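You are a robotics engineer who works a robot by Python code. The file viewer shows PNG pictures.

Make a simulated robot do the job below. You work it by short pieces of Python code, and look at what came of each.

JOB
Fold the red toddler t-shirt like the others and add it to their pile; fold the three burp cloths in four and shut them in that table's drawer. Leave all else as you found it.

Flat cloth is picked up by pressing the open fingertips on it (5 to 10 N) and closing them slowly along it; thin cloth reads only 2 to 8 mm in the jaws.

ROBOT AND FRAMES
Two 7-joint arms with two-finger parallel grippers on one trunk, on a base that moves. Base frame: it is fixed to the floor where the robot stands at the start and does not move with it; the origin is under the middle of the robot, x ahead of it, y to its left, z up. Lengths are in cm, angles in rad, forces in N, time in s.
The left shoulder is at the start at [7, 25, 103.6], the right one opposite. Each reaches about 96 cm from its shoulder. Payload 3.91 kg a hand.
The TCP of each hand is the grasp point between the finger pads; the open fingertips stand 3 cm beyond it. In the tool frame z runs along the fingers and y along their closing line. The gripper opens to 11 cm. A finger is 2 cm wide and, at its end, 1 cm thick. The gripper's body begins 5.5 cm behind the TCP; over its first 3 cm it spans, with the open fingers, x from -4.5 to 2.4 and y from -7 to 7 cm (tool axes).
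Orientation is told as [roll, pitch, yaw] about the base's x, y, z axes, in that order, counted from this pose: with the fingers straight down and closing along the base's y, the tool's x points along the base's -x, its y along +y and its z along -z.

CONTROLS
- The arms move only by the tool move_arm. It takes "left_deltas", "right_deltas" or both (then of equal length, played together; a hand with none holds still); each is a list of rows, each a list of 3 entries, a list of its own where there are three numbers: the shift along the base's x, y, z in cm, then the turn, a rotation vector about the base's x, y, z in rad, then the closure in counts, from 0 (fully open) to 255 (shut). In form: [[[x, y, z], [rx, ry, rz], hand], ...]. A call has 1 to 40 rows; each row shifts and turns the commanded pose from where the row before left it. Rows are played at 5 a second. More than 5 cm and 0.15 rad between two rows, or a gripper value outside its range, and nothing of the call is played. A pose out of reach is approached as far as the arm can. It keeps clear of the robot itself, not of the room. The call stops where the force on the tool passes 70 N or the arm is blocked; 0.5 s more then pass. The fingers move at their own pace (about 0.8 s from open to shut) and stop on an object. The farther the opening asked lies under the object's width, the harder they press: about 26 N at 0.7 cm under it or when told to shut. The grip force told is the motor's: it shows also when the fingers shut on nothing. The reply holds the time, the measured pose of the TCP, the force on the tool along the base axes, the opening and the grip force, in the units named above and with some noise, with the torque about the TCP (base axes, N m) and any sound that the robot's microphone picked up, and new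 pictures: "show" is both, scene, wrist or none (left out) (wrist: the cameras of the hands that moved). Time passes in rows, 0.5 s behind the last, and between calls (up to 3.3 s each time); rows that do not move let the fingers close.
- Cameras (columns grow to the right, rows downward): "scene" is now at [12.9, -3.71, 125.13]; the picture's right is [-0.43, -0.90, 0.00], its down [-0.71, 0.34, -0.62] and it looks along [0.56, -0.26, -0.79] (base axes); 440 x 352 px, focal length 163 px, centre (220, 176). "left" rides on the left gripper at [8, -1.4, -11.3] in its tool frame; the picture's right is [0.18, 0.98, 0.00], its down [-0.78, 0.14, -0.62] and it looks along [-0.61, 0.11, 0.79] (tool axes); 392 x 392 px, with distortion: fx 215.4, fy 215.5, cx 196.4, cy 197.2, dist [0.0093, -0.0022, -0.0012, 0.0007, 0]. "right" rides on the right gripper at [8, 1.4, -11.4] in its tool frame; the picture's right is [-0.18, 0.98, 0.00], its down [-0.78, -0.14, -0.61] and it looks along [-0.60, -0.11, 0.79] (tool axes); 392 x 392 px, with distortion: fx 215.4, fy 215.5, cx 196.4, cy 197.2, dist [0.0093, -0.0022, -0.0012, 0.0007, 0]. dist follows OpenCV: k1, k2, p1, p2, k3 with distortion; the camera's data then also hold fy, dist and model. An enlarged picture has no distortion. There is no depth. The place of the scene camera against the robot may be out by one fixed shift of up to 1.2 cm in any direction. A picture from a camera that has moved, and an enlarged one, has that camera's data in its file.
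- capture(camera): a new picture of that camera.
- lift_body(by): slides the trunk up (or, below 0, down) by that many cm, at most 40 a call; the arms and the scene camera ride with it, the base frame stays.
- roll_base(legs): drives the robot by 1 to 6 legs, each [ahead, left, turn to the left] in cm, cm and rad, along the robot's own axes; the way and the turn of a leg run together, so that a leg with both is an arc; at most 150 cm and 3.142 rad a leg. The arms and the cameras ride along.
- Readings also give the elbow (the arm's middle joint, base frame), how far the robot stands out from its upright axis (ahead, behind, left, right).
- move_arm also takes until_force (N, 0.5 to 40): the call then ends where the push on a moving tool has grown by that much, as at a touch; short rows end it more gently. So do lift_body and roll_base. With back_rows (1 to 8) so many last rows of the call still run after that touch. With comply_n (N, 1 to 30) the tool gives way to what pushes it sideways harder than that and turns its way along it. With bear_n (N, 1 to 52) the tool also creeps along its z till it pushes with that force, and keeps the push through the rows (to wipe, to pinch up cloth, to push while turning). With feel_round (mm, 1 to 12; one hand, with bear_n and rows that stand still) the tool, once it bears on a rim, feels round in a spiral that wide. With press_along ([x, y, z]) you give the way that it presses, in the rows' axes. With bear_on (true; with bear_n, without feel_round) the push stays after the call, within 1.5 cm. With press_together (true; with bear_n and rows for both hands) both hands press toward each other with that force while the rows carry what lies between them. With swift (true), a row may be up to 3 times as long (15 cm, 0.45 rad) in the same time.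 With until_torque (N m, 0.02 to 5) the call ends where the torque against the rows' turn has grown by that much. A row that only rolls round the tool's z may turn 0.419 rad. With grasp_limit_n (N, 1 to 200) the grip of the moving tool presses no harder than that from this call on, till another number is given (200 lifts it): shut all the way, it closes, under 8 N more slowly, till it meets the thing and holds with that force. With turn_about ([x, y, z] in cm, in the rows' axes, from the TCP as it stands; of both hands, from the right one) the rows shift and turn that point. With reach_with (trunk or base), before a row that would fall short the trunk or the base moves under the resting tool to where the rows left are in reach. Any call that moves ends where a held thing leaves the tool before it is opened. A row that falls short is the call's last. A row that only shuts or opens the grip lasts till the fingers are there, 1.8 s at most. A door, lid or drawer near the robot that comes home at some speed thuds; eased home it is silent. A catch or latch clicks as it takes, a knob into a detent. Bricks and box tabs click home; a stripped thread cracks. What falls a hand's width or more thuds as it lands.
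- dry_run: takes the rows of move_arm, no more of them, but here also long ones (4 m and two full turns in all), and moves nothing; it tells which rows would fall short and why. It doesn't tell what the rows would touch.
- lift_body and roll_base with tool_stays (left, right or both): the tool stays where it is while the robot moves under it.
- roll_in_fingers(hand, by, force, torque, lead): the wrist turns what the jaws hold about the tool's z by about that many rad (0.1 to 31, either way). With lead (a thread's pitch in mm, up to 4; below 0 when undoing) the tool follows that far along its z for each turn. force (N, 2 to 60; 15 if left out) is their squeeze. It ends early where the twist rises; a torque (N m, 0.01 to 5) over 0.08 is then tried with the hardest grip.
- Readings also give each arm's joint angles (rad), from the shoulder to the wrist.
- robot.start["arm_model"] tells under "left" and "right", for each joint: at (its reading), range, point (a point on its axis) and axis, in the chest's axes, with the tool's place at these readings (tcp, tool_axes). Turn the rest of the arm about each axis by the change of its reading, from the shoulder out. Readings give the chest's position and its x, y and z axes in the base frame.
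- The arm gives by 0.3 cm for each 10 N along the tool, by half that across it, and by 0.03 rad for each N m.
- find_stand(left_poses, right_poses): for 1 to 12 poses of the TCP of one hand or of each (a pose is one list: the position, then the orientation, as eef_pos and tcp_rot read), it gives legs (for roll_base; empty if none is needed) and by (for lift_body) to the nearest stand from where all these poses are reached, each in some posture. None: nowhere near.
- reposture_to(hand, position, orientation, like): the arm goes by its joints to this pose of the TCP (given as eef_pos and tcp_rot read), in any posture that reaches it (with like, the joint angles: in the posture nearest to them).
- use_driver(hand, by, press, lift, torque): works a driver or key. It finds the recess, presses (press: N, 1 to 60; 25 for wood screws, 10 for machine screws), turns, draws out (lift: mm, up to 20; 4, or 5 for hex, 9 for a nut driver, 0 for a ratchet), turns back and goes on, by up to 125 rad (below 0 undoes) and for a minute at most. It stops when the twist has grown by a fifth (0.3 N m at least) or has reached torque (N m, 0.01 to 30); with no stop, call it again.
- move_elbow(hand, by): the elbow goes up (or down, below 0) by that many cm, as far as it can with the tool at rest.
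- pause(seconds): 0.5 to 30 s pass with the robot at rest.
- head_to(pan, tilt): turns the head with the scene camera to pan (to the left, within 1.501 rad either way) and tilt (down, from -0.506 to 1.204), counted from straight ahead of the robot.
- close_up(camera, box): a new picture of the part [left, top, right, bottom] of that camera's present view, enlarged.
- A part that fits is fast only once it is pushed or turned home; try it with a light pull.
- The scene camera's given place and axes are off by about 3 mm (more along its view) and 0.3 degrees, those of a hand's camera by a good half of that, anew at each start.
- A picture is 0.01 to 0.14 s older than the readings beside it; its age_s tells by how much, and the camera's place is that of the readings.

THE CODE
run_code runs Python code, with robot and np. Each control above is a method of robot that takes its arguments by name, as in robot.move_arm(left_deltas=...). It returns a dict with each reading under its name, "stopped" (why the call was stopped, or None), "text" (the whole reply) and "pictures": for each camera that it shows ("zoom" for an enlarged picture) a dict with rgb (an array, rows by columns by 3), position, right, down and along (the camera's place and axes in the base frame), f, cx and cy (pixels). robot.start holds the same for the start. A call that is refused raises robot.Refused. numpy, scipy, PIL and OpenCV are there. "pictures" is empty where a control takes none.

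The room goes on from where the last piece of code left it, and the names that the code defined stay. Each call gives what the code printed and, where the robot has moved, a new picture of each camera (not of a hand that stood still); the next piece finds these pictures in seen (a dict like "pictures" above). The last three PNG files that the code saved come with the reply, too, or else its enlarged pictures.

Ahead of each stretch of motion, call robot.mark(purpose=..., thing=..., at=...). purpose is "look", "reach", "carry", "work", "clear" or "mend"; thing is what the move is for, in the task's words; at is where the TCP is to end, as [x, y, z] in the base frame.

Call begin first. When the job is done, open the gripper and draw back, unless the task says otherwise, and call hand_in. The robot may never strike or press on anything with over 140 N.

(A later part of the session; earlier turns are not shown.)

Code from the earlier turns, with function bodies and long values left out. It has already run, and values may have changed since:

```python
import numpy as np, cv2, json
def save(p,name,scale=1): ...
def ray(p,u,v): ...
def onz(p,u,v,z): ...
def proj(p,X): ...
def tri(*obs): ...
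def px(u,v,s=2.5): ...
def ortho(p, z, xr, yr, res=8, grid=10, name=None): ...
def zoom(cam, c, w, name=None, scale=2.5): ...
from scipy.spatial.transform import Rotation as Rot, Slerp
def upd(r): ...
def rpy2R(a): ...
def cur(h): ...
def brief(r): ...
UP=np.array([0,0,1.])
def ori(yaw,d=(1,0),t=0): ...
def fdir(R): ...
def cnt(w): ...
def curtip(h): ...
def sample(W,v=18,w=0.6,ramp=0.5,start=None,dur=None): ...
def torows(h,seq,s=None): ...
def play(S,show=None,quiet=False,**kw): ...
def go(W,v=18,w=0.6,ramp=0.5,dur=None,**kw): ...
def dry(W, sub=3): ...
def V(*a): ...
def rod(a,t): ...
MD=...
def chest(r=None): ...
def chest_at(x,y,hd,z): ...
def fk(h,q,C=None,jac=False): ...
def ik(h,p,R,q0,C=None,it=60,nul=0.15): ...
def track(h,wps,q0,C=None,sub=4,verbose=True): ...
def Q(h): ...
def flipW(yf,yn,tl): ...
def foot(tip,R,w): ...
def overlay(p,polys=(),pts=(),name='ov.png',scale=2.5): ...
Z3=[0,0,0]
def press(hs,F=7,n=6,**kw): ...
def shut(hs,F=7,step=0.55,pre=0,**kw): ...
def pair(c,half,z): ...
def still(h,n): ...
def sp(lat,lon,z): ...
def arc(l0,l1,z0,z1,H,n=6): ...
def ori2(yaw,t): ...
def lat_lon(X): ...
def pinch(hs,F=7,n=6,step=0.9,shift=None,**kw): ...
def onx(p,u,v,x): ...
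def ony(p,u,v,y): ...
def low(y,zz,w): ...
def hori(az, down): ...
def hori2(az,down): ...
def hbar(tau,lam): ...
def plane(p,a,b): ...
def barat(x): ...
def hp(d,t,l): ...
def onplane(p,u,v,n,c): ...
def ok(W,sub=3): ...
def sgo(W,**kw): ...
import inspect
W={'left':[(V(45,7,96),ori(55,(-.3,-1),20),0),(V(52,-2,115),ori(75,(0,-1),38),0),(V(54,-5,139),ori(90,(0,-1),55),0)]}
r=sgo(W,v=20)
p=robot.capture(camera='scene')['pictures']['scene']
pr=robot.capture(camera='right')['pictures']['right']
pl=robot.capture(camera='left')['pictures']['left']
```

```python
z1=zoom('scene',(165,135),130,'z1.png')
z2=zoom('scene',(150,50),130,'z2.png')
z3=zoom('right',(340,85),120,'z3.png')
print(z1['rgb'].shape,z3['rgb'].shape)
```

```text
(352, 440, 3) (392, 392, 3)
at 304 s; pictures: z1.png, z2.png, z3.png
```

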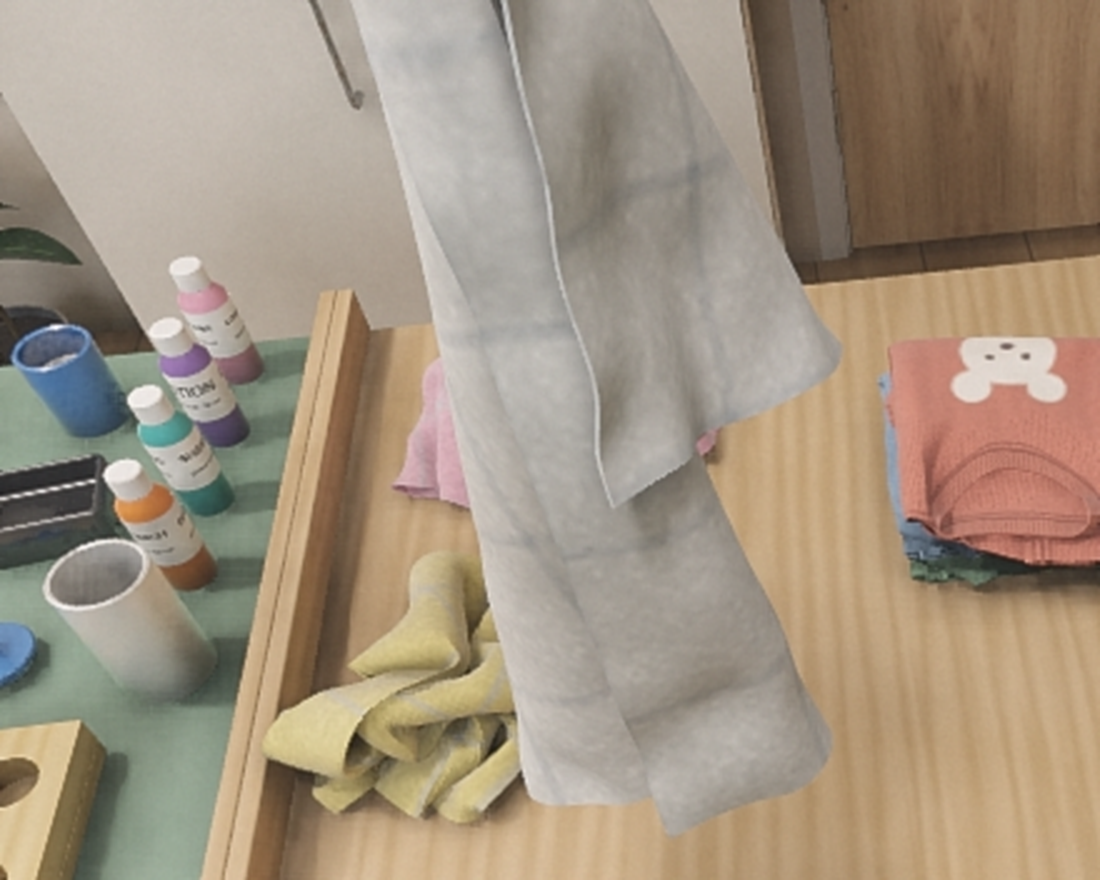

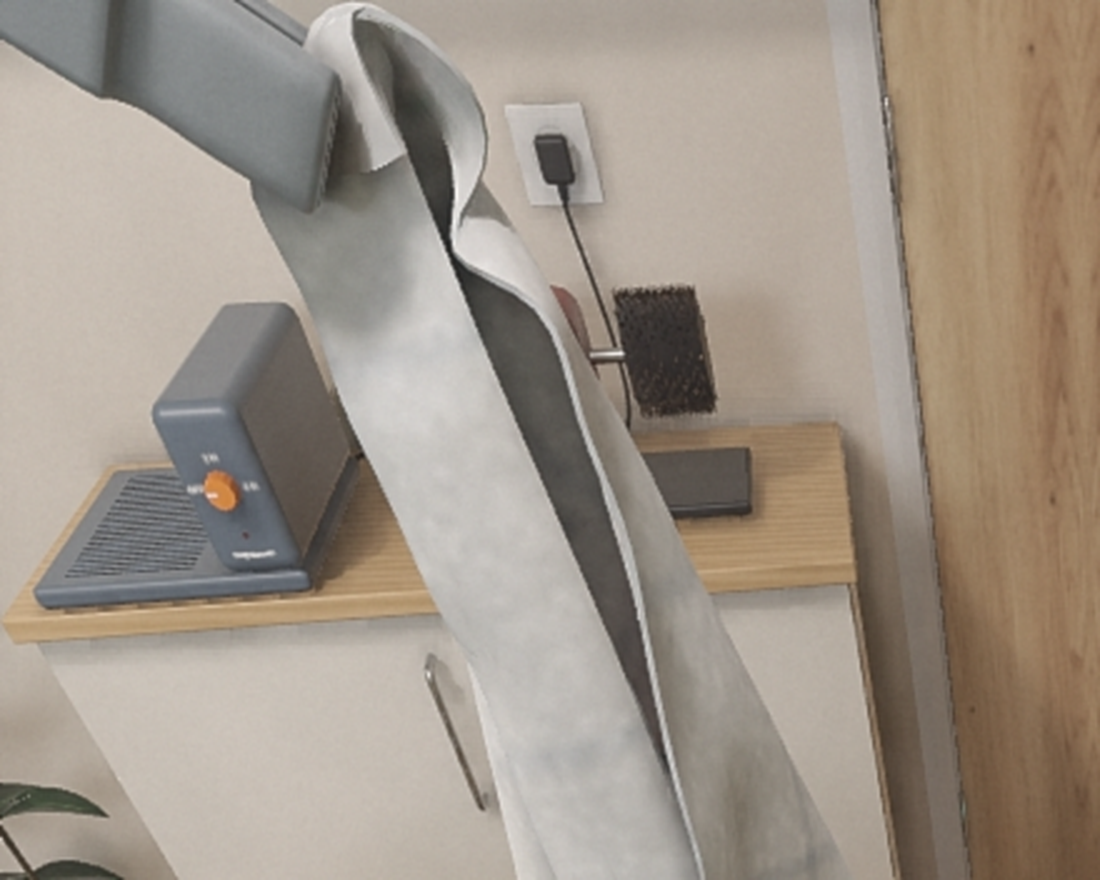

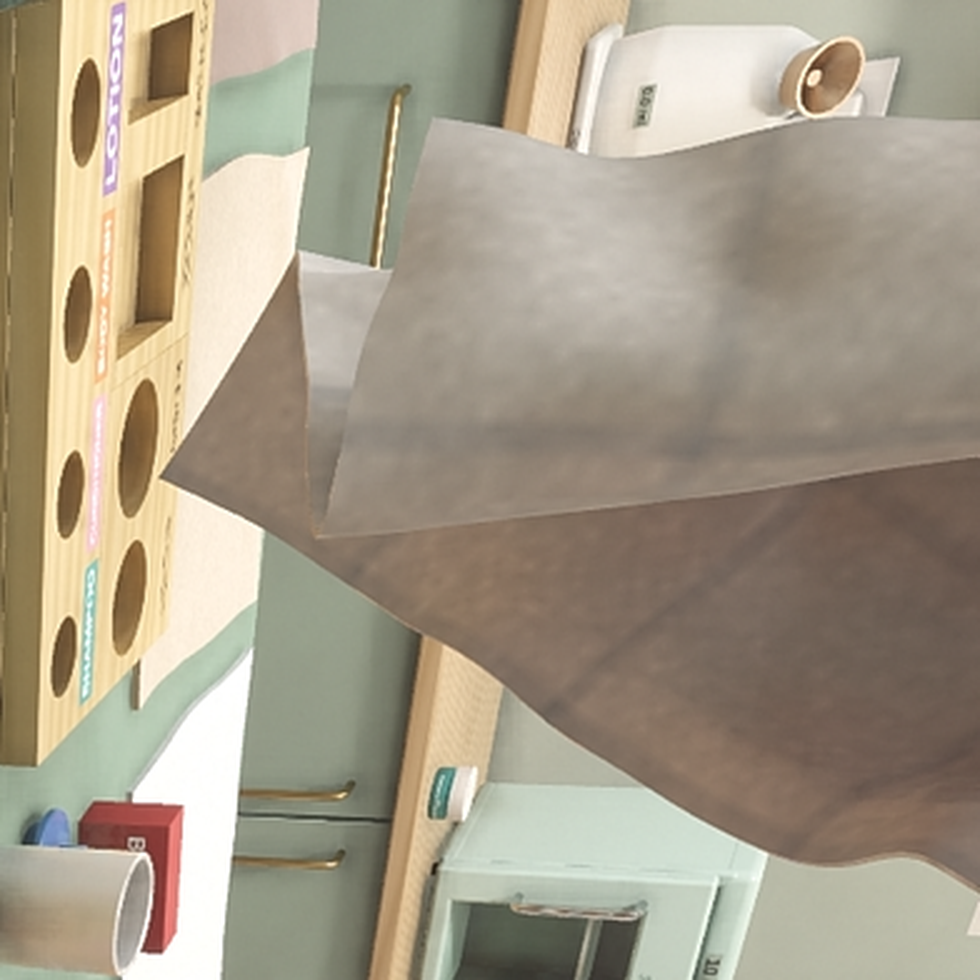

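```python
D,e=tri((z1,*px(672,835)),(z3,*px(433,118)));print('D',D,e)
F1,e=tri((z1,*px(829,760)),(z3,*px(318,538)));print('F1',F1,e)
F2,e=tri((z1,*px(535,800)),(z3,*px(298,252)));print('F2',F2,e)
A=curtip('left')[0]; print('AD',np.linalg.norm(D-A))
for x in (46,48,50,52,54,56): 
    B=onx(z1,*px(612,507),x); print(x,B,np.linalg.norm(B-A), 'fold',onx(z1,*px(838,350),x+8), 'tab',onx(z2,*px(405,153),x))
for y in (-8,-5,-2): print('C',ony(z3,*px(162,477),y))
```

```text
D [ 48.8   -5.73 102.85] [0.14, 0.14]
F1 [ 53.34 -12.16 102.16] [1.6, 1.6]
F2 [52.73 -0.08 99.85] [0.77, 0.77]
AD 36.47273101987329
46 [ 46.    -7.75 121.3 ] 19.573305170922133 fold [ 54.   -14.51 119.11] tab [ 46.    -7.82 141.02]
48 [ 48.    -7.43 119.54] 20.461060979025437 fold [ 56.   -14.64 117.62] tab [ 48.    -7.51 140.68]
50 [ 50.    -7.12 117.78] 21.647033348441383 fold [ 58.   -14.77 116.13] tab [ 50.    -7.2  140.33]
52 [ 52.    -6.8  116.02] 23.08530668016899 fold [ 60.   -14.9  114.64] tab [ 52.    -6.89 139.98]
54 [ 54.    -6.49 114.26] 24.731902708327205 fold [ 62.   -15.03 113.15] tab [ 54.    -6.58 139.64]
56 [ 56.    -6.17 112.5 ] 26.548087199620536 fold [ 64.   -15.17 111.66] tab [ 56.    -6.27 139.29]
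C [54.64 -8.   98.84]
C [55.52 -5.   97.99]
C [56.4  -2.   97.14]
at 304 s; pictures: none, as the robot has not moved
```

```python
Rz=lambda a: Rot.from_euler('z',np.radians(a))
RL1=Rz(-35)*ori(90,(0,-1),55)
track('left',[curtip('left'),(V(56,-9,156),RL1),(V(55,-3,140),ori(10,(1,-1),50)),(V(55,3,115),ori(-25,(1,-1),40)),(V(42,3,98),ori(-25,(1,-1),35)),(V(56,3,82),ori(0,(0,-1),10))],Q('left'))
G=V(51.3,-8,122)
for t in (150,160):
    RG=ori(90,(0,1),t)
    print(t,fdir(RG),RG.apply([-1,0,0]))
    track('right',[curtip('right'),(V(51,-25,108),ori(45,(0,1),105)),(G-8*fdir(RG),RG),(G,RG),(V(55,-20,118),ori(150,(0,1),105)),(V(55,-31,115),ori(215,(0,1),60)),(V(42,-31,98),ori(215,(0,1),55)),(V(56,-31,82),ori(170,(.3,1),40))],Q('right'),sub=8)
```

```text
left [ 54.02  -5.01 138.94] q [ 1.98  0.96 -1.32  1.92 -0.79  1.11 -0.37] err 0.0 0.00 elbow [ 41.  43. 135.]
left [ 56.  -9. 156.] q [ 2.14  0.46 -1.3   1.08 -0.38  1.75 -0.85] err 0.0 0.00 elbow [ 47.  27. 145.]
left [ 55.  -3. 140.] q [ 2.21  0.94 -1.38  2.12 -1.39  1.24 -1.49] err 0.0 0.00 elbow [ 39.  43. 140.]
left [ 55.   3. 115.] q [ 1.77  1.19 -1.53  2.42 -1.76  1.09 -2.13] err 0.0 0.00 elbow [ 35.  49. 128.]
left [42.  3. 98.] q [ 1.2   1.27 -1.65  2.49 -2.5   1.12 -1.84] err 11.8 0.25 elbow [ 32.  50. 120.]
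left [56.  3. 82.] q [ 1.12  0.86 -1.6   1.94 -1.92  1.18 -1.91] err 0.0 0.00 elbow [ 43.  40. 113.]
150 [0.   0.5  0.87] [-0.    0.87 -0.5 ]
right [ 49.95 -42.13 102.06] q [ 0.53  1.17 -0.57  1.89  2.12 -1.28  0.36] err 0.0 0.00 elbow [ 14. -73. 111.]
right [ 51. -25. 108.] q [ 0.2   0.3  -0.09  1.87  2.13 -1.4  -0.36] err 0.0 0.00 elbow [ 17. -48.  88.]
right [ 51.3  -12.   115.07] q [ 0.1  -0.2  -0.27  1.74  2.42 -1.23 -1.51] err 0.0 0.00 elbow [ 16. -28.  86.]
right [ 51.3  -8.  122. ] q [ 0.18 -0.21 -0.39  1.82  2.4  -1.02 -1.5 ] err 0.0 0.00 elbow [ 19. -27.  87.]
right [ 55. -20. 118.] q [ 0.42  0.17 -0.13  1.9   1.98 -1.32 -1.94] err 0.0 0.00 elbow [ 26. -44.  90.]
right [ 55. -31. 115.] q [ 0.72  0.6  -0.26  1.89  1.85 -1.66 -2.89] err 0.0 0.00 elbow [ 29. -60. 101.]
right [ 42. -31.  98.] q [ 0.1   0.64 -0.08  2.2   1.64 -1.61 -2.98] err 0.0 0.13 elbow [ 11. -60.  93.]
right [ 56. -31.  82.] q [ 0.5   0.8  -0.84  1.8   1.37 -1.04 -2.49] err 0.0 0.00 elbow [ 21. -64. 100.]
160 [0.   0.34 0.94] [-0.    0.94 -0.34]
right [ 49.95 -42.13 102.06] q [ 0.53  1.17 -0.57  1.89  2.12 -1.28  0.36] err 0.0 0.00 elbow [ 14. -73. 111.]
right [ 51. -25. 108.] q [ 0.2   0.3  -0.09  1.87  2.13 -1.4  -0.36] err 0.0 0.00 elbow [ 17. -48.  88.]
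right [ 51.3  -10.74 114.48] q [ 0.09 -0.28 -0.31  1.65  2.54 -1.29 -1.64] err 0.0 0.00 elbow [ 15. -25.  87.]
right [ 51.3  -8.  122. ] q [ 0.15 -0.29 -0.4   1.76  2.53 -1.08 -1.63] err 0.0 0.00 elbow [ 18. -24.  87.]
right [ 55. -20. 118.] q [ 0.42  0.17 -0.13  1.9   1.98 -1.32 -1.94] err 0.0 0.00 elbow [ 26. -44.  90.]
right [ 55. -31. 115.] q [ 0.72  0.6  -0.26  1.89  1.85 -1.66 -2.89] err 0.0 0.00 elbow [ 29. -60. 101.]
right [ 42. -31.  98.] q [ 0.1   0.64 -0.08  2.2   1.64 -1.61 -2.98] err 0.0 0.13 elbow [ 11. -60.  93.]
right [ 56. -31.  82.] q [ 0.5   0.8  -0.84  1.8   1.37 -1.04 -2.49] err 0.0 0.00 elbow [ 21. -64. 100.]
at 304 s; pictures: none, as the robot has not moved
```

```python
C=chest_at(4.82,-9.91,-0.123,135)
l0=curtip('left'); r0=curtip('right')
track('left',[(l0[0]+10*UP,l0[1]),(V(56,-12,160),RL1),(V(58,-3,140),ori(10,(1,-1),50)),(V(62,-1,112),ori(-25,(1,-1),40)),(V(50,-1,96),ori(-25,(1,-1),35)),(V(63,-1,82),ori(0,(0,-1),10))],Q('left'),C)
G=V(51.3,-11,126)
for t in (150,160):
    RG=ori(90,(0,1),t)
    track('right',[(r0[0]+10*UP,r0[1]),(V(51,-27,114),ori(45,(0,1),105)),(G-8*fdir(RG),RG),(G,RG),(V(57,-22,118),ori(150,(0,1),105)),(V(62,-35,112),ori(205,(0,1),60)),(V(50,-35,96),ori(205,(0,1),55)),(V(63,-35,82),ori(170,(.3,1),40))],Q('right'),C,sub=8)
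```

```text
left [ 54.02  -5.01 148.94] q [ 1.97  0.97 -1.32  1.92 -0.79  1.12 -0.38] err 0.0 0.00 elbow [ 40.  43. 145.]
left [ 56. -12. 160.] q [ 2.03  0.5  -1.28  1.25 -0.44  1.63 -0.87] err 0.0 0.00 elbow [ 49.  28. 151.]
left [ 58.  -3. 140.] q [ 2.    1.01 -1.45  2.24 -1.61  1.1  -1.47] err 0.0 0.00 elbow [ 39.  44. 145.]
left [ 62.  -1. 112.] q [ 1.49  1.02 -1.67  2.21 -2.14  0.89 -2.08] err 0.0 0.00 elbow [ 41.  44. 133.]
left [50. -1. 96.] q [ 0.86  1.   -1.52  2.33 -2.68  1.   -1.93] err 0.0 0.00 elbow [ 36.  44. 120.]
left [63. -1. 82.] q [ 1.02  0.64 -1.6   1.52 -1.92  1.06 -2.09] err 0.0 0.00 elbow [ 46.  32. 118.]
right [ 49.95 -42.13 112.06] q [ 0.54  1.15 -0.58  1.89  2.11 -1.28  0.36] err 0.0 0.00 elbow [ 14. -73. 121.]
right [ 51. -27. 114.] q [ 0.17  0.31 -0.09  1.78  2.15 -1.46 -0.47] err 0.0 0.00 elbow [ 15. -49.  98.]
right [ 51.3  -15.   119.07] q [ 0.08 -0.19 -0.19  1.62  2.44 -1.4  -1.54] err 0.0 0.00 elbow [ 15. -29.  96.]
right [ 51.3 -11.  126. ] q [ 0.12 -0.2  -0.31  1.73  2.42 -1.2  -1.53] err 0.0 0.00 elbow [ 16. -28.  97.]
right [ 57. -22. 118.] q [ 0.33  0.16 -0.11  1.69  2.01 -1.45 -2.2 ] err 0.0 0.00 elbow [ 23. -43.  98.]
right [ 62. -35. 112.] q [ 0.62  0.5  -0.26  1.55  1.68 -1.71 -2.98] err 0.0 0.13 elbow [ 28. -57. 108.]
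right [ 50. -35.  96.] q [ 0.19  0.62 -0.26  1.76  1.59 -1.51 -2.98] err 0.0 0.32 elbow [ 14. -59. 103.]
right [ 63. -35.  82.] q [ 0.57  0.63 -0.88  1.32  1.5  -1.   -2.86] err 0.0 0.00 elbow [ 25. -60. 108.]
right [ 49.95 -42.13 112.06] q [ 0.54  1.15 -0.58  1.89  2.11 -1.28  0.36] err 0.0 0.00 elbow [ 14. -73. 121.]
right [ 51. -27. 114.] q [ 0.17  0.31 -0.09  1.78  2.15 -1.46 -0.47] err 0.0 0.00 elbow [ 15. -49.  98.]
right [ 51.3  -13.74 118.48] q [ 0.07 -0.26 -0.22  1.53  2.56 -1.46 -1.64] err 0.0 0.00 elbow [ 15. -26.  97.]
right [ 51.3 -11.  126. ] q [ 0.1  -0.28 -0.32  1.67  2.54 -1.26 -1.63] err 0.0 0.00 elbow [ 16. -25.  97.]
right [ 57. -22. 118.] q [ 0.33  0.16 -0.11  1.69  2.01 -1.45 -2.2 ] err 0.0 0.00 elbow [ 23. -43.  98.]
right [ 62. -35. 112.] q [ 0.62  0.5  -0.26  1.55  1.68 -1.71 -2.98] err 0.0 0.13 elbow [ 28. -57. 108.]
right [ 50. -35.  96.] q [ 0.19  0.62 -0.26  1.76  1.59 -1.51 -2.98] err 0.0 0.32 elbow [ 14. -59. 103.]
right [ 63. -35.  82.] q [ 0.57  0.63 -0.88  1.32  1.5  -1.   -2.86] err 0.0 0.00 elbow [ 25. -60. 108.]
at 304 s; pictures: none, as the robot has not moved
```

```python
robot.mark(purpose='reach',thing='second corner of the white burp cloth',at=[57,-20,109])
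r=upd(robot.lift_body(by=10))
bD=V(0.62,-0.78,0)
RG=ori(125,-bD,160); print(fdir(RG),RG.apply([0,1,0]),RG.apply([-1,0,0]))
G=V(53.8,-16,123.3)
l0=curtip('left')
W={'left':[(V(57,-12,155),None,0),(V(58,-14,157),None,0)],
   'right':[(V(54,-32,109),ori(55,(-.3,1),105),4.5),(G-12*fdir(RG),RG,4)]}
track('right',[curtip('right')]+W['right'],Q('right'),sub=8)
r=sgo(W,v=18,w=0.7)
p=robot.capture(camera='scene')['pictures']['scene']; save(p,'s.png',2.5)
pr=robot.capture(camera='right')['pictures']['right']; save(pr,'r.png',2.5)
```

```text
[-0.21  0.27  0.94] [-0.75 -0.67  0.02] [-0.63  0.7  -0.34]
right [ 50.02 -42.12 111.99] q [ 0.53  1.17 -0.57  1.89  2.12 -1.28  0.36] err 0.0 0.00 elbow [ 14. -73. 121.]
right [ 54. -32. 109.] q [ 0.41  0.44 -0.31  1.36  2.37 -1.77 -0.53] err 0.0 0.00 elbow [ 23. -54. 102.]
right [ 56.35 -19.21 112.02] q [ 0.34 -0.24 -0.07  1.05  2.64 -1.91 -0.97] err 0.0 0.00 elbow [ 25. -28.  99.]
t 310.8 stopped None base [4.82, -9.9, -0.123] chest z 134.82
  left [57.93, -11.58, 158.94] [-0.007, 0.96, 1.564] F [-0.5, 0.3, 0.1] w 0.25 gf 19.5 q [ 2.11  0.66 -1.37  1.62 -0.78  1.14 -0.32] elb [45.31, 33.9, 152.01]
  right [56.91, -19.91, 109.28] [3.112, -0.345, -0.832] F [3.0, -0.8, -6.9] w 4.09 gf 0.2 q [ 0.34 -0.15 -0.23  1.08  2.77 -1.86 -1.06] elb [24.5, -30.92, 98.3]
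   ["left joints allow a turn about the tool's z of: [2.793, -4.189]", "right joints allow a turn about the tool's z of: [4.014, 0.0]"]
at 312 s; pictures: scene, right, left, s.png, r.png
```

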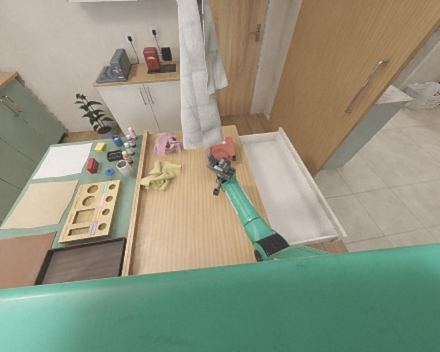

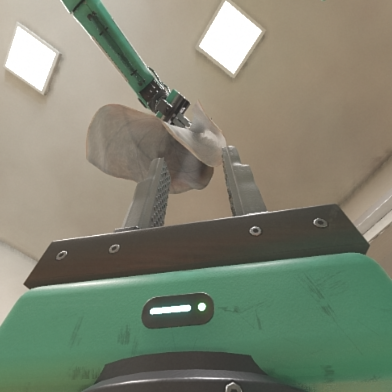

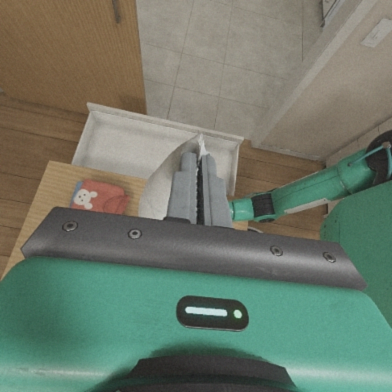

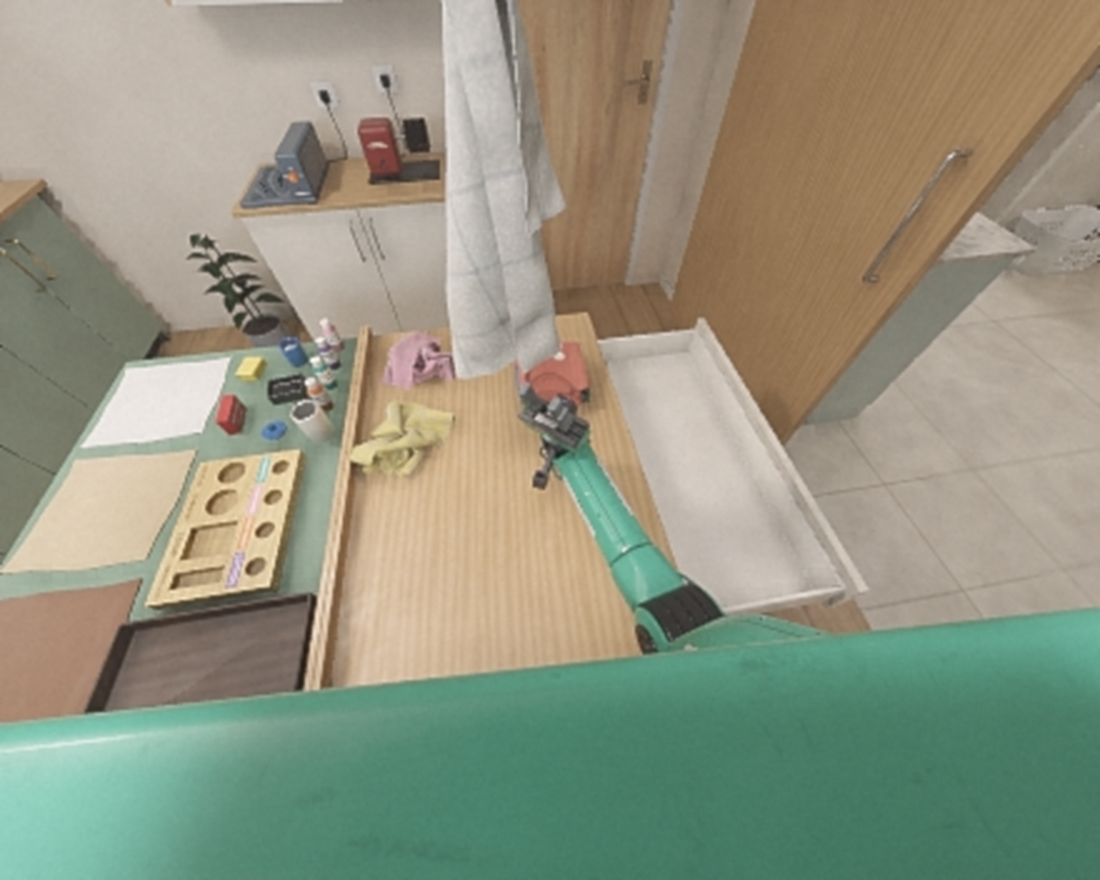

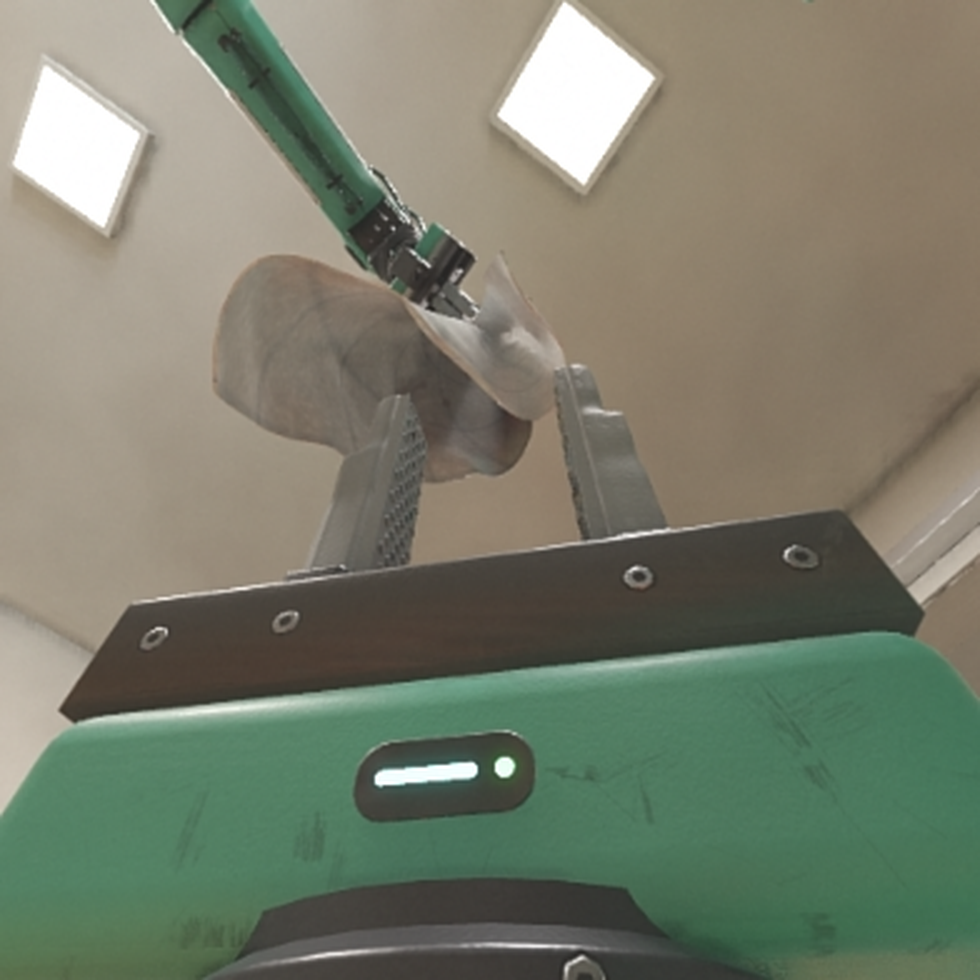

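```python
z1=zoom('scene',(204,135),75,'z1.png')
z3=zoom('right',(160,148),160,'z3.png')
```

```text
at 313 s; pictures: z1.png, z3.png
```

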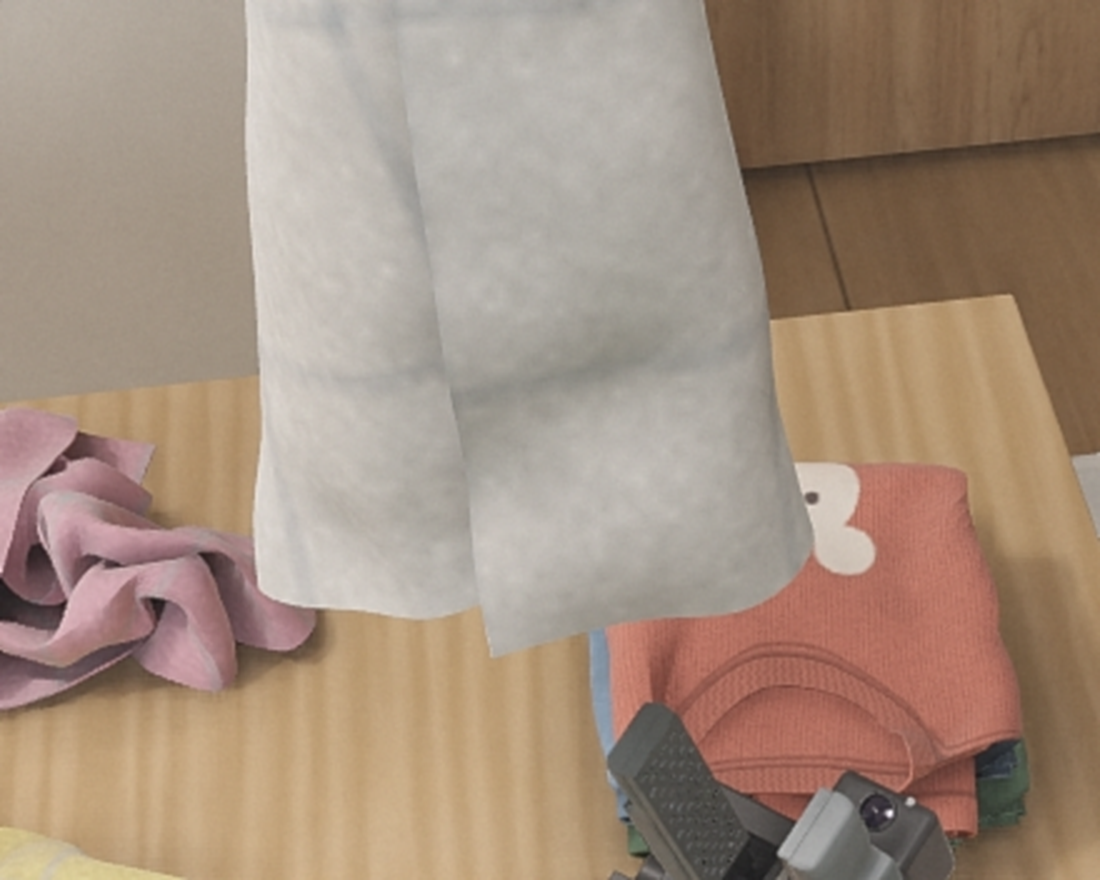

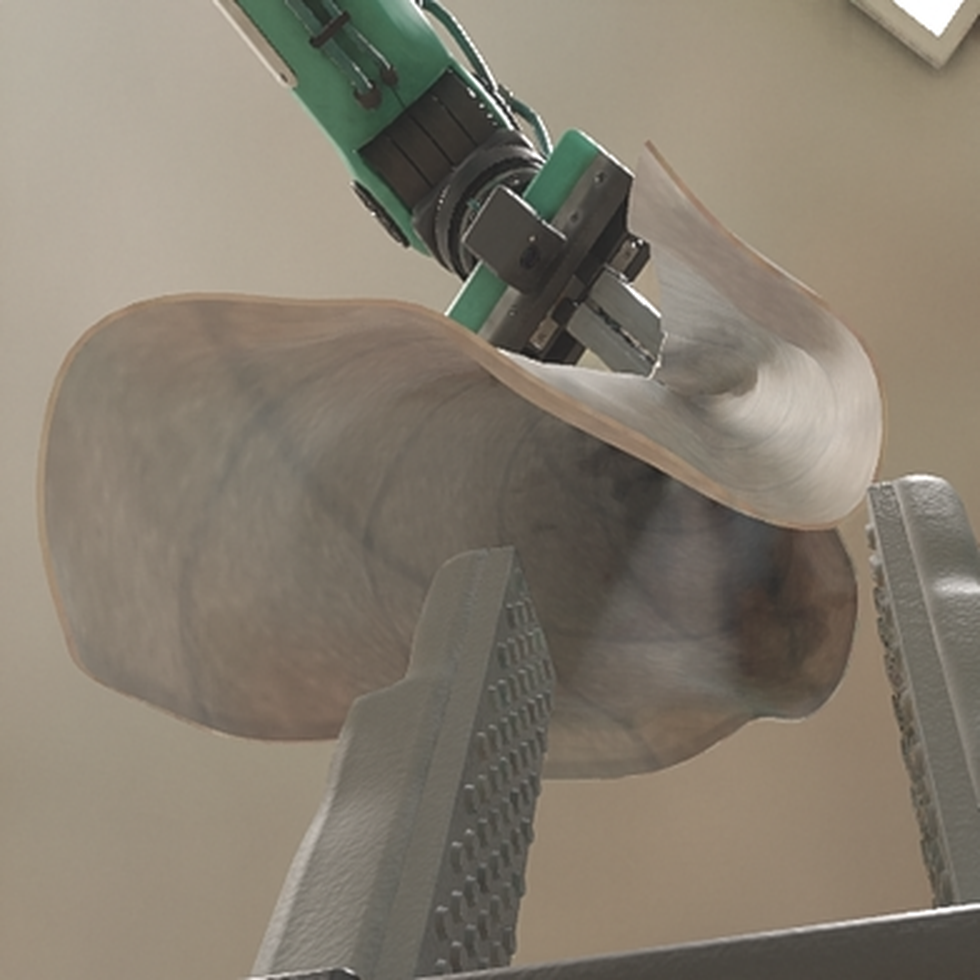

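```python
D,e=tri((z1,*px(492,657)),(z3,*px(647,142)));print('D',D,e)
for uv in [(700,205),(760,260),(830,308),(880,400),(850,515),(780,520),(650,462),(500,358),(400,303),(200,296),(50,400),(80,670)]:
    print(uv,onz(z3,*px(*uv),D[2]-0.3).round(1))
# long edge above D: intersect scene rays with plane of right-camera line
o,d1=ray(z3,*px(647,142)); _,d2=ray(z3,*px(632,215)); n=np.cross(d1,d2); n/=np.linalg.norm(n)
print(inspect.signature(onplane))
for uv in [(482,600),(470,500)]:
    oo,dd=ray(z1,*px(*uv)); X=oo+dd*((o-oo)@n)/(dd@n); print('edge',X)
```

```text
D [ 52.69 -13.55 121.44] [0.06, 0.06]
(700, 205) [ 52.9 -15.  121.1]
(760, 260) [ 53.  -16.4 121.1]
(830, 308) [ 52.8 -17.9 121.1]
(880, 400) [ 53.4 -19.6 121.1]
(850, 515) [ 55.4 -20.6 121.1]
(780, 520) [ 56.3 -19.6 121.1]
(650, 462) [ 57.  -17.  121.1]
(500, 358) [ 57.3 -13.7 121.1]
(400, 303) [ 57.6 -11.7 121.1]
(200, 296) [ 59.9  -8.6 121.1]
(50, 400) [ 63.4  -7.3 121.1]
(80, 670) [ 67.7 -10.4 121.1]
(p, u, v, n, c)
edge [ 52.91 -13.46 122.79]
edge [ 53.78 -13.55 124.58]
at 313 s; pictures: none, as the robot has not moved
```

```python
RG=ori(98,(-0.14,1),160); G=V(53.3,-14.8,124.0)
W={'right':[(G-5*fdir(RG),RG,3.6),(G,RG,3.6)]}
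robot.mark(purpose='reach',thing='second corner of the white burp cloth',at=(G-3*fdir(RG)).tolist())
r=sgo(W,v=10,w=0.6)
z1=zoom('scene',(204,135),75,'z1.png')
z3=zoom('right',(196,160),160,'z3.png')
```

```text
t 316.4 stopped None base [4.82, -9.91, -0.123] chest z 134.8
  left [57.93, -11.55, 158.9] [-0.007, 0.96, 1.564] F [-0.4, 0.5, 0.4] w 0.25 gf 18.8 q [ 2.11  0.66 -1.37  1.62 -0.78  1.14 -0.32] elb [45.31, 33.9, 152.01]
  right [53.49, -15.87, 121.22] [-3.136, -0.349, -1.434] F [2.8, -0.7, -7.4] w 3.5 gf 0.0 q [ 0.18 -0.14 -0.33  1.6   2.7  -1.32 -1.55] elb [18.6, -30.01, 96.4]
   ["right joints allow a turn about the tool's z of: [4.538, 0.0]"]
at 317 s; pictures: scene, right, z1.png, z3.png
```

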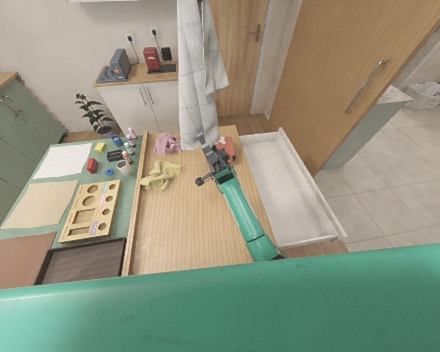

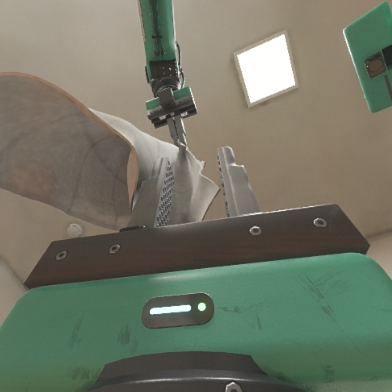

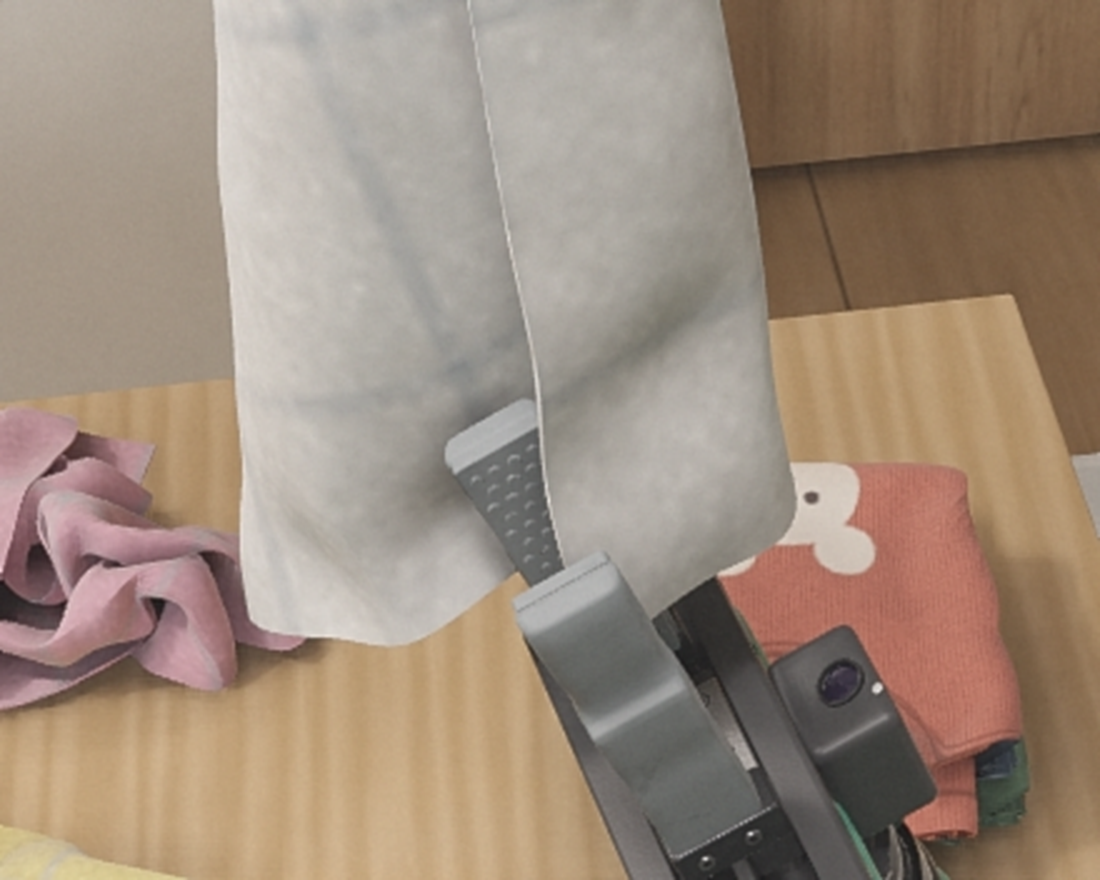

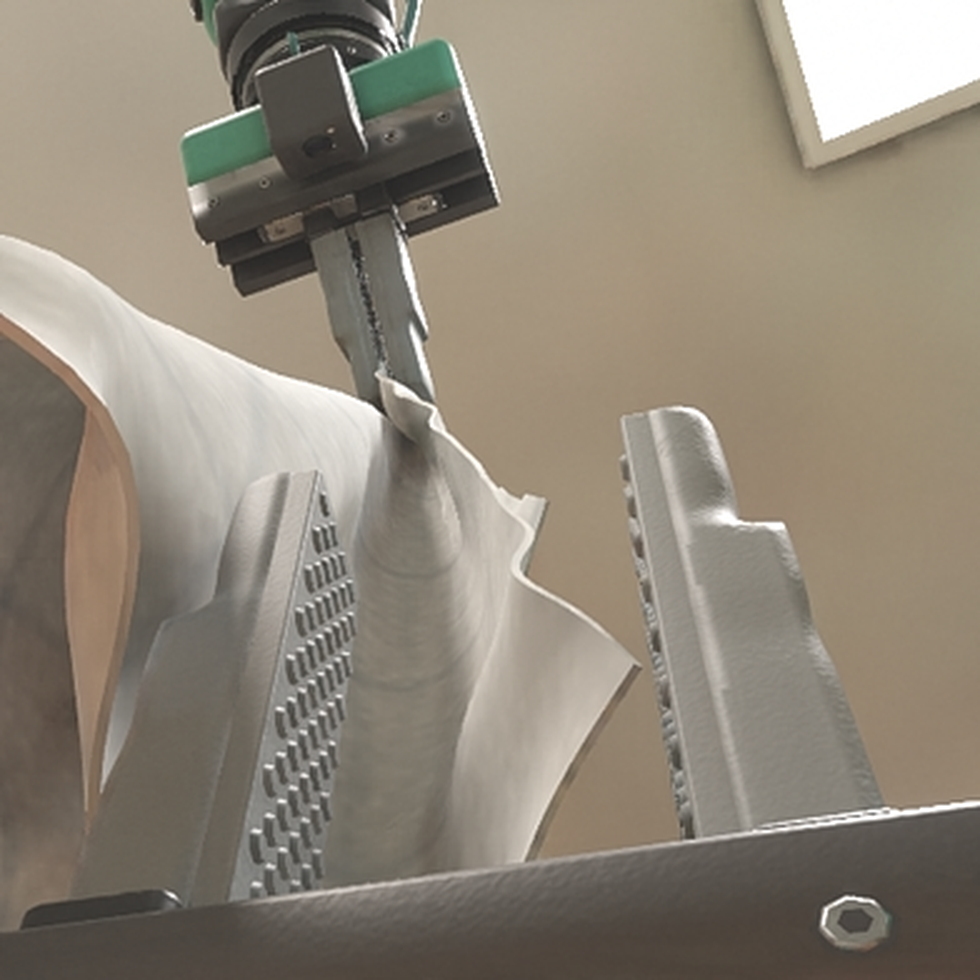

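```python
print(curtip('right')[0])
K,e=tri((z1,*px(540,385)),(z3,*px(515,570)));print('kink',K,e)
K,e=tri((z1,*px(548,480)),(z3,*px(560,595)));print('mid',K,e)
for z in (121,121.5,122): 
    X=onz(z3,*px(640,666),z); print('D',X,(proj(z1,X)[0]+.5)*2.5, 'hem',onz(z3,*px(527,860),z))
print('far tip',tri((z1,*px(455,475)),(z3,*px(319,470))))
```

```text
[ 53.33 -14.86 124.04]
kink [ 53.69 -15.6  126.92] [0.49, 0.49]
mid [ 53.08 -15.63 125.11] [0.62, 0.62]
D [ 52.05 -16.31 121.  ] [637.44 671.74] hem [ 53.82 -18.08 121.  ]
D [ 52.06 -16.45 121.5 ] [643.17 652.42] hem [ 53.9  -18.29 121.5 ]
D [ 52.08 -16.6  122.  ] [648.98 632.79] hem [ 53.98 -18.5  122.  ]
far tip (array([ 55.23, -13.52, 123.94]), [0.12, 0.12])
at 317 s; pictures: none, as the robot has not moved
```

```python
G=V(53.0,-16.3,124.0)
r=go({'right':[(G,RG,2.8)]},v=5,dur=0.8,quiet=True)
robot.pause(seconds=0.5) if False else None
z1=zoom('scene',(204,135),75,'z1.png')
z3=zoom('right',(196,160),160,'z3.png')
```

```text
at 320 s; pictures: scene, right, z1.png, z3.png
```

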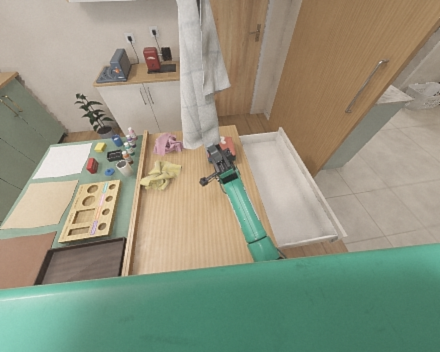

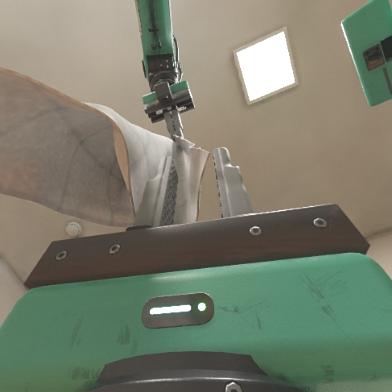

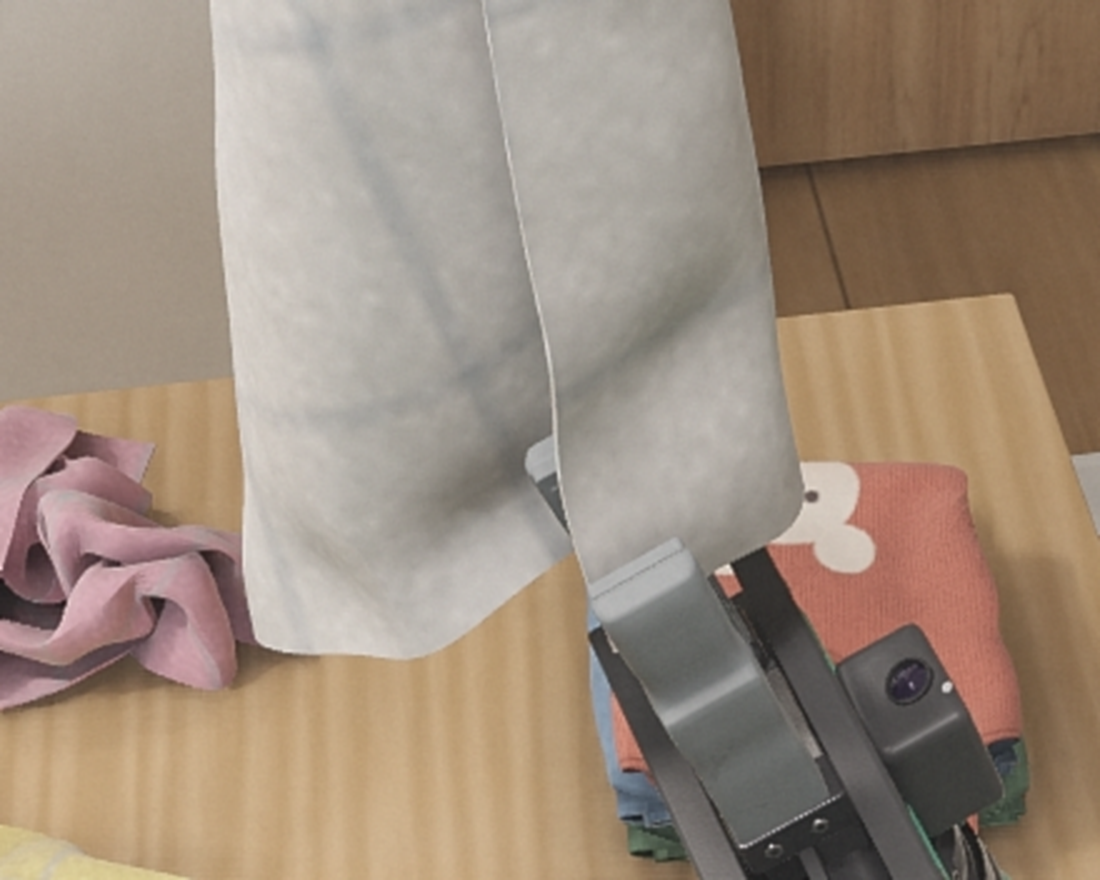

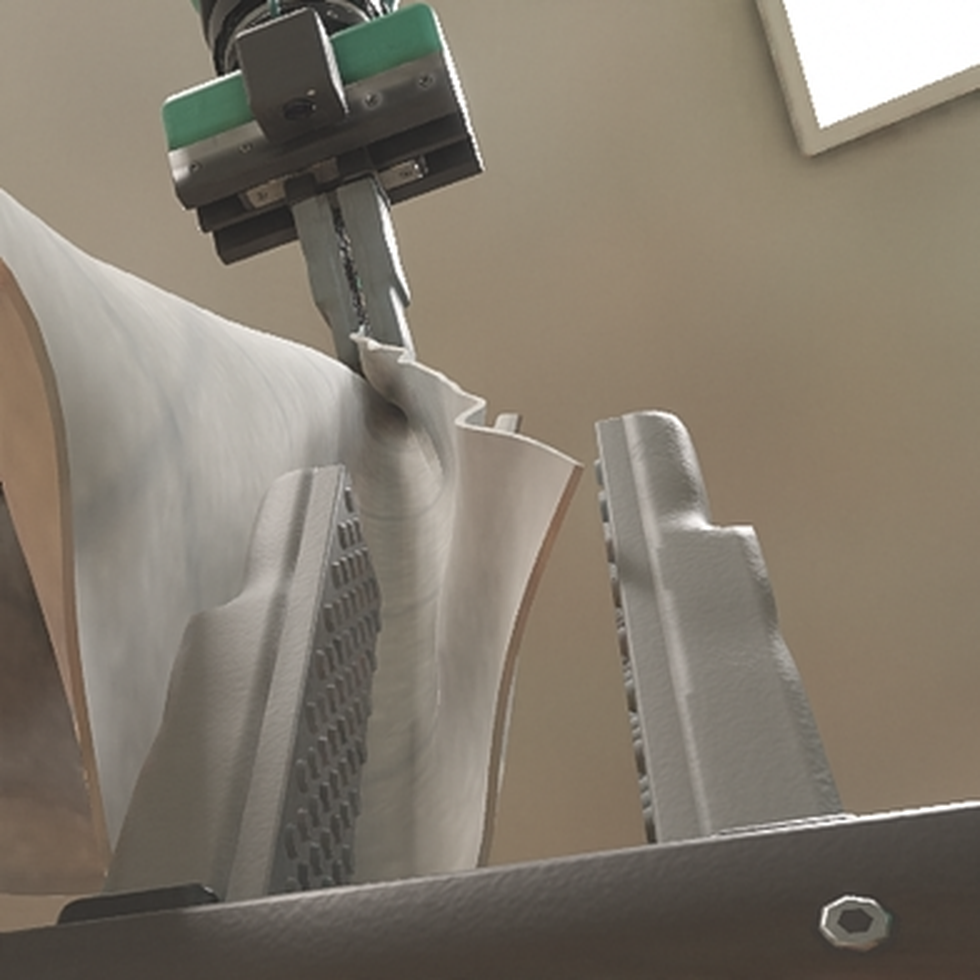

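```python
print(onz(z3,*px(581,466),122))
robot.mark(purpose='reach',thing='second corner of the white burp cloth',at=(G-3*fdir(RG)).tolist())
r=go({'right':[(G+V(-0.3,-0.4,0.2),RG,1.2),(None,None,0)]},v=5,dur=1.0,quiet=True)
r=upd(robot.move_arm(right_deltas=[[Z3,Z3,255]])); brief(r)
z1=zoom('scene',(204,135),75,'z1.png')
z3=zoom('right',(196,160),160,'z3.png')
```

```text
[ 51.75 -15.74 122.  ]
t 327.3 stopped None base [4.82, -9.91, -0.123] chest z 134.77
  left [57.93, -11.56, 158.9] [-0.007, 0.96, 1.564] F [-0.4, 0.3, 0.4] w 0.25 gf 18.4 q [ 2.11  0.66 -1.37  1.62 -0.78  1.14 -0.32] elb [45.31, 33.9, 151.88]
  right [52.8, -17.73, 121.36] [3.138, -0.352, -1.431] F [3.4, -0.5, -7.2] w 0.21 gf 25.9 q [ 0.16 -0.14 -0.28  1.65  2.68 -1.32 -1.5 ] elb [17.52, -30.31, 95.99]
   ["right joints allow a turn about the tool's z of: [4.538, 0.0]"]
at 328 s; pictures: scene, right, z1.png, z3.png
```

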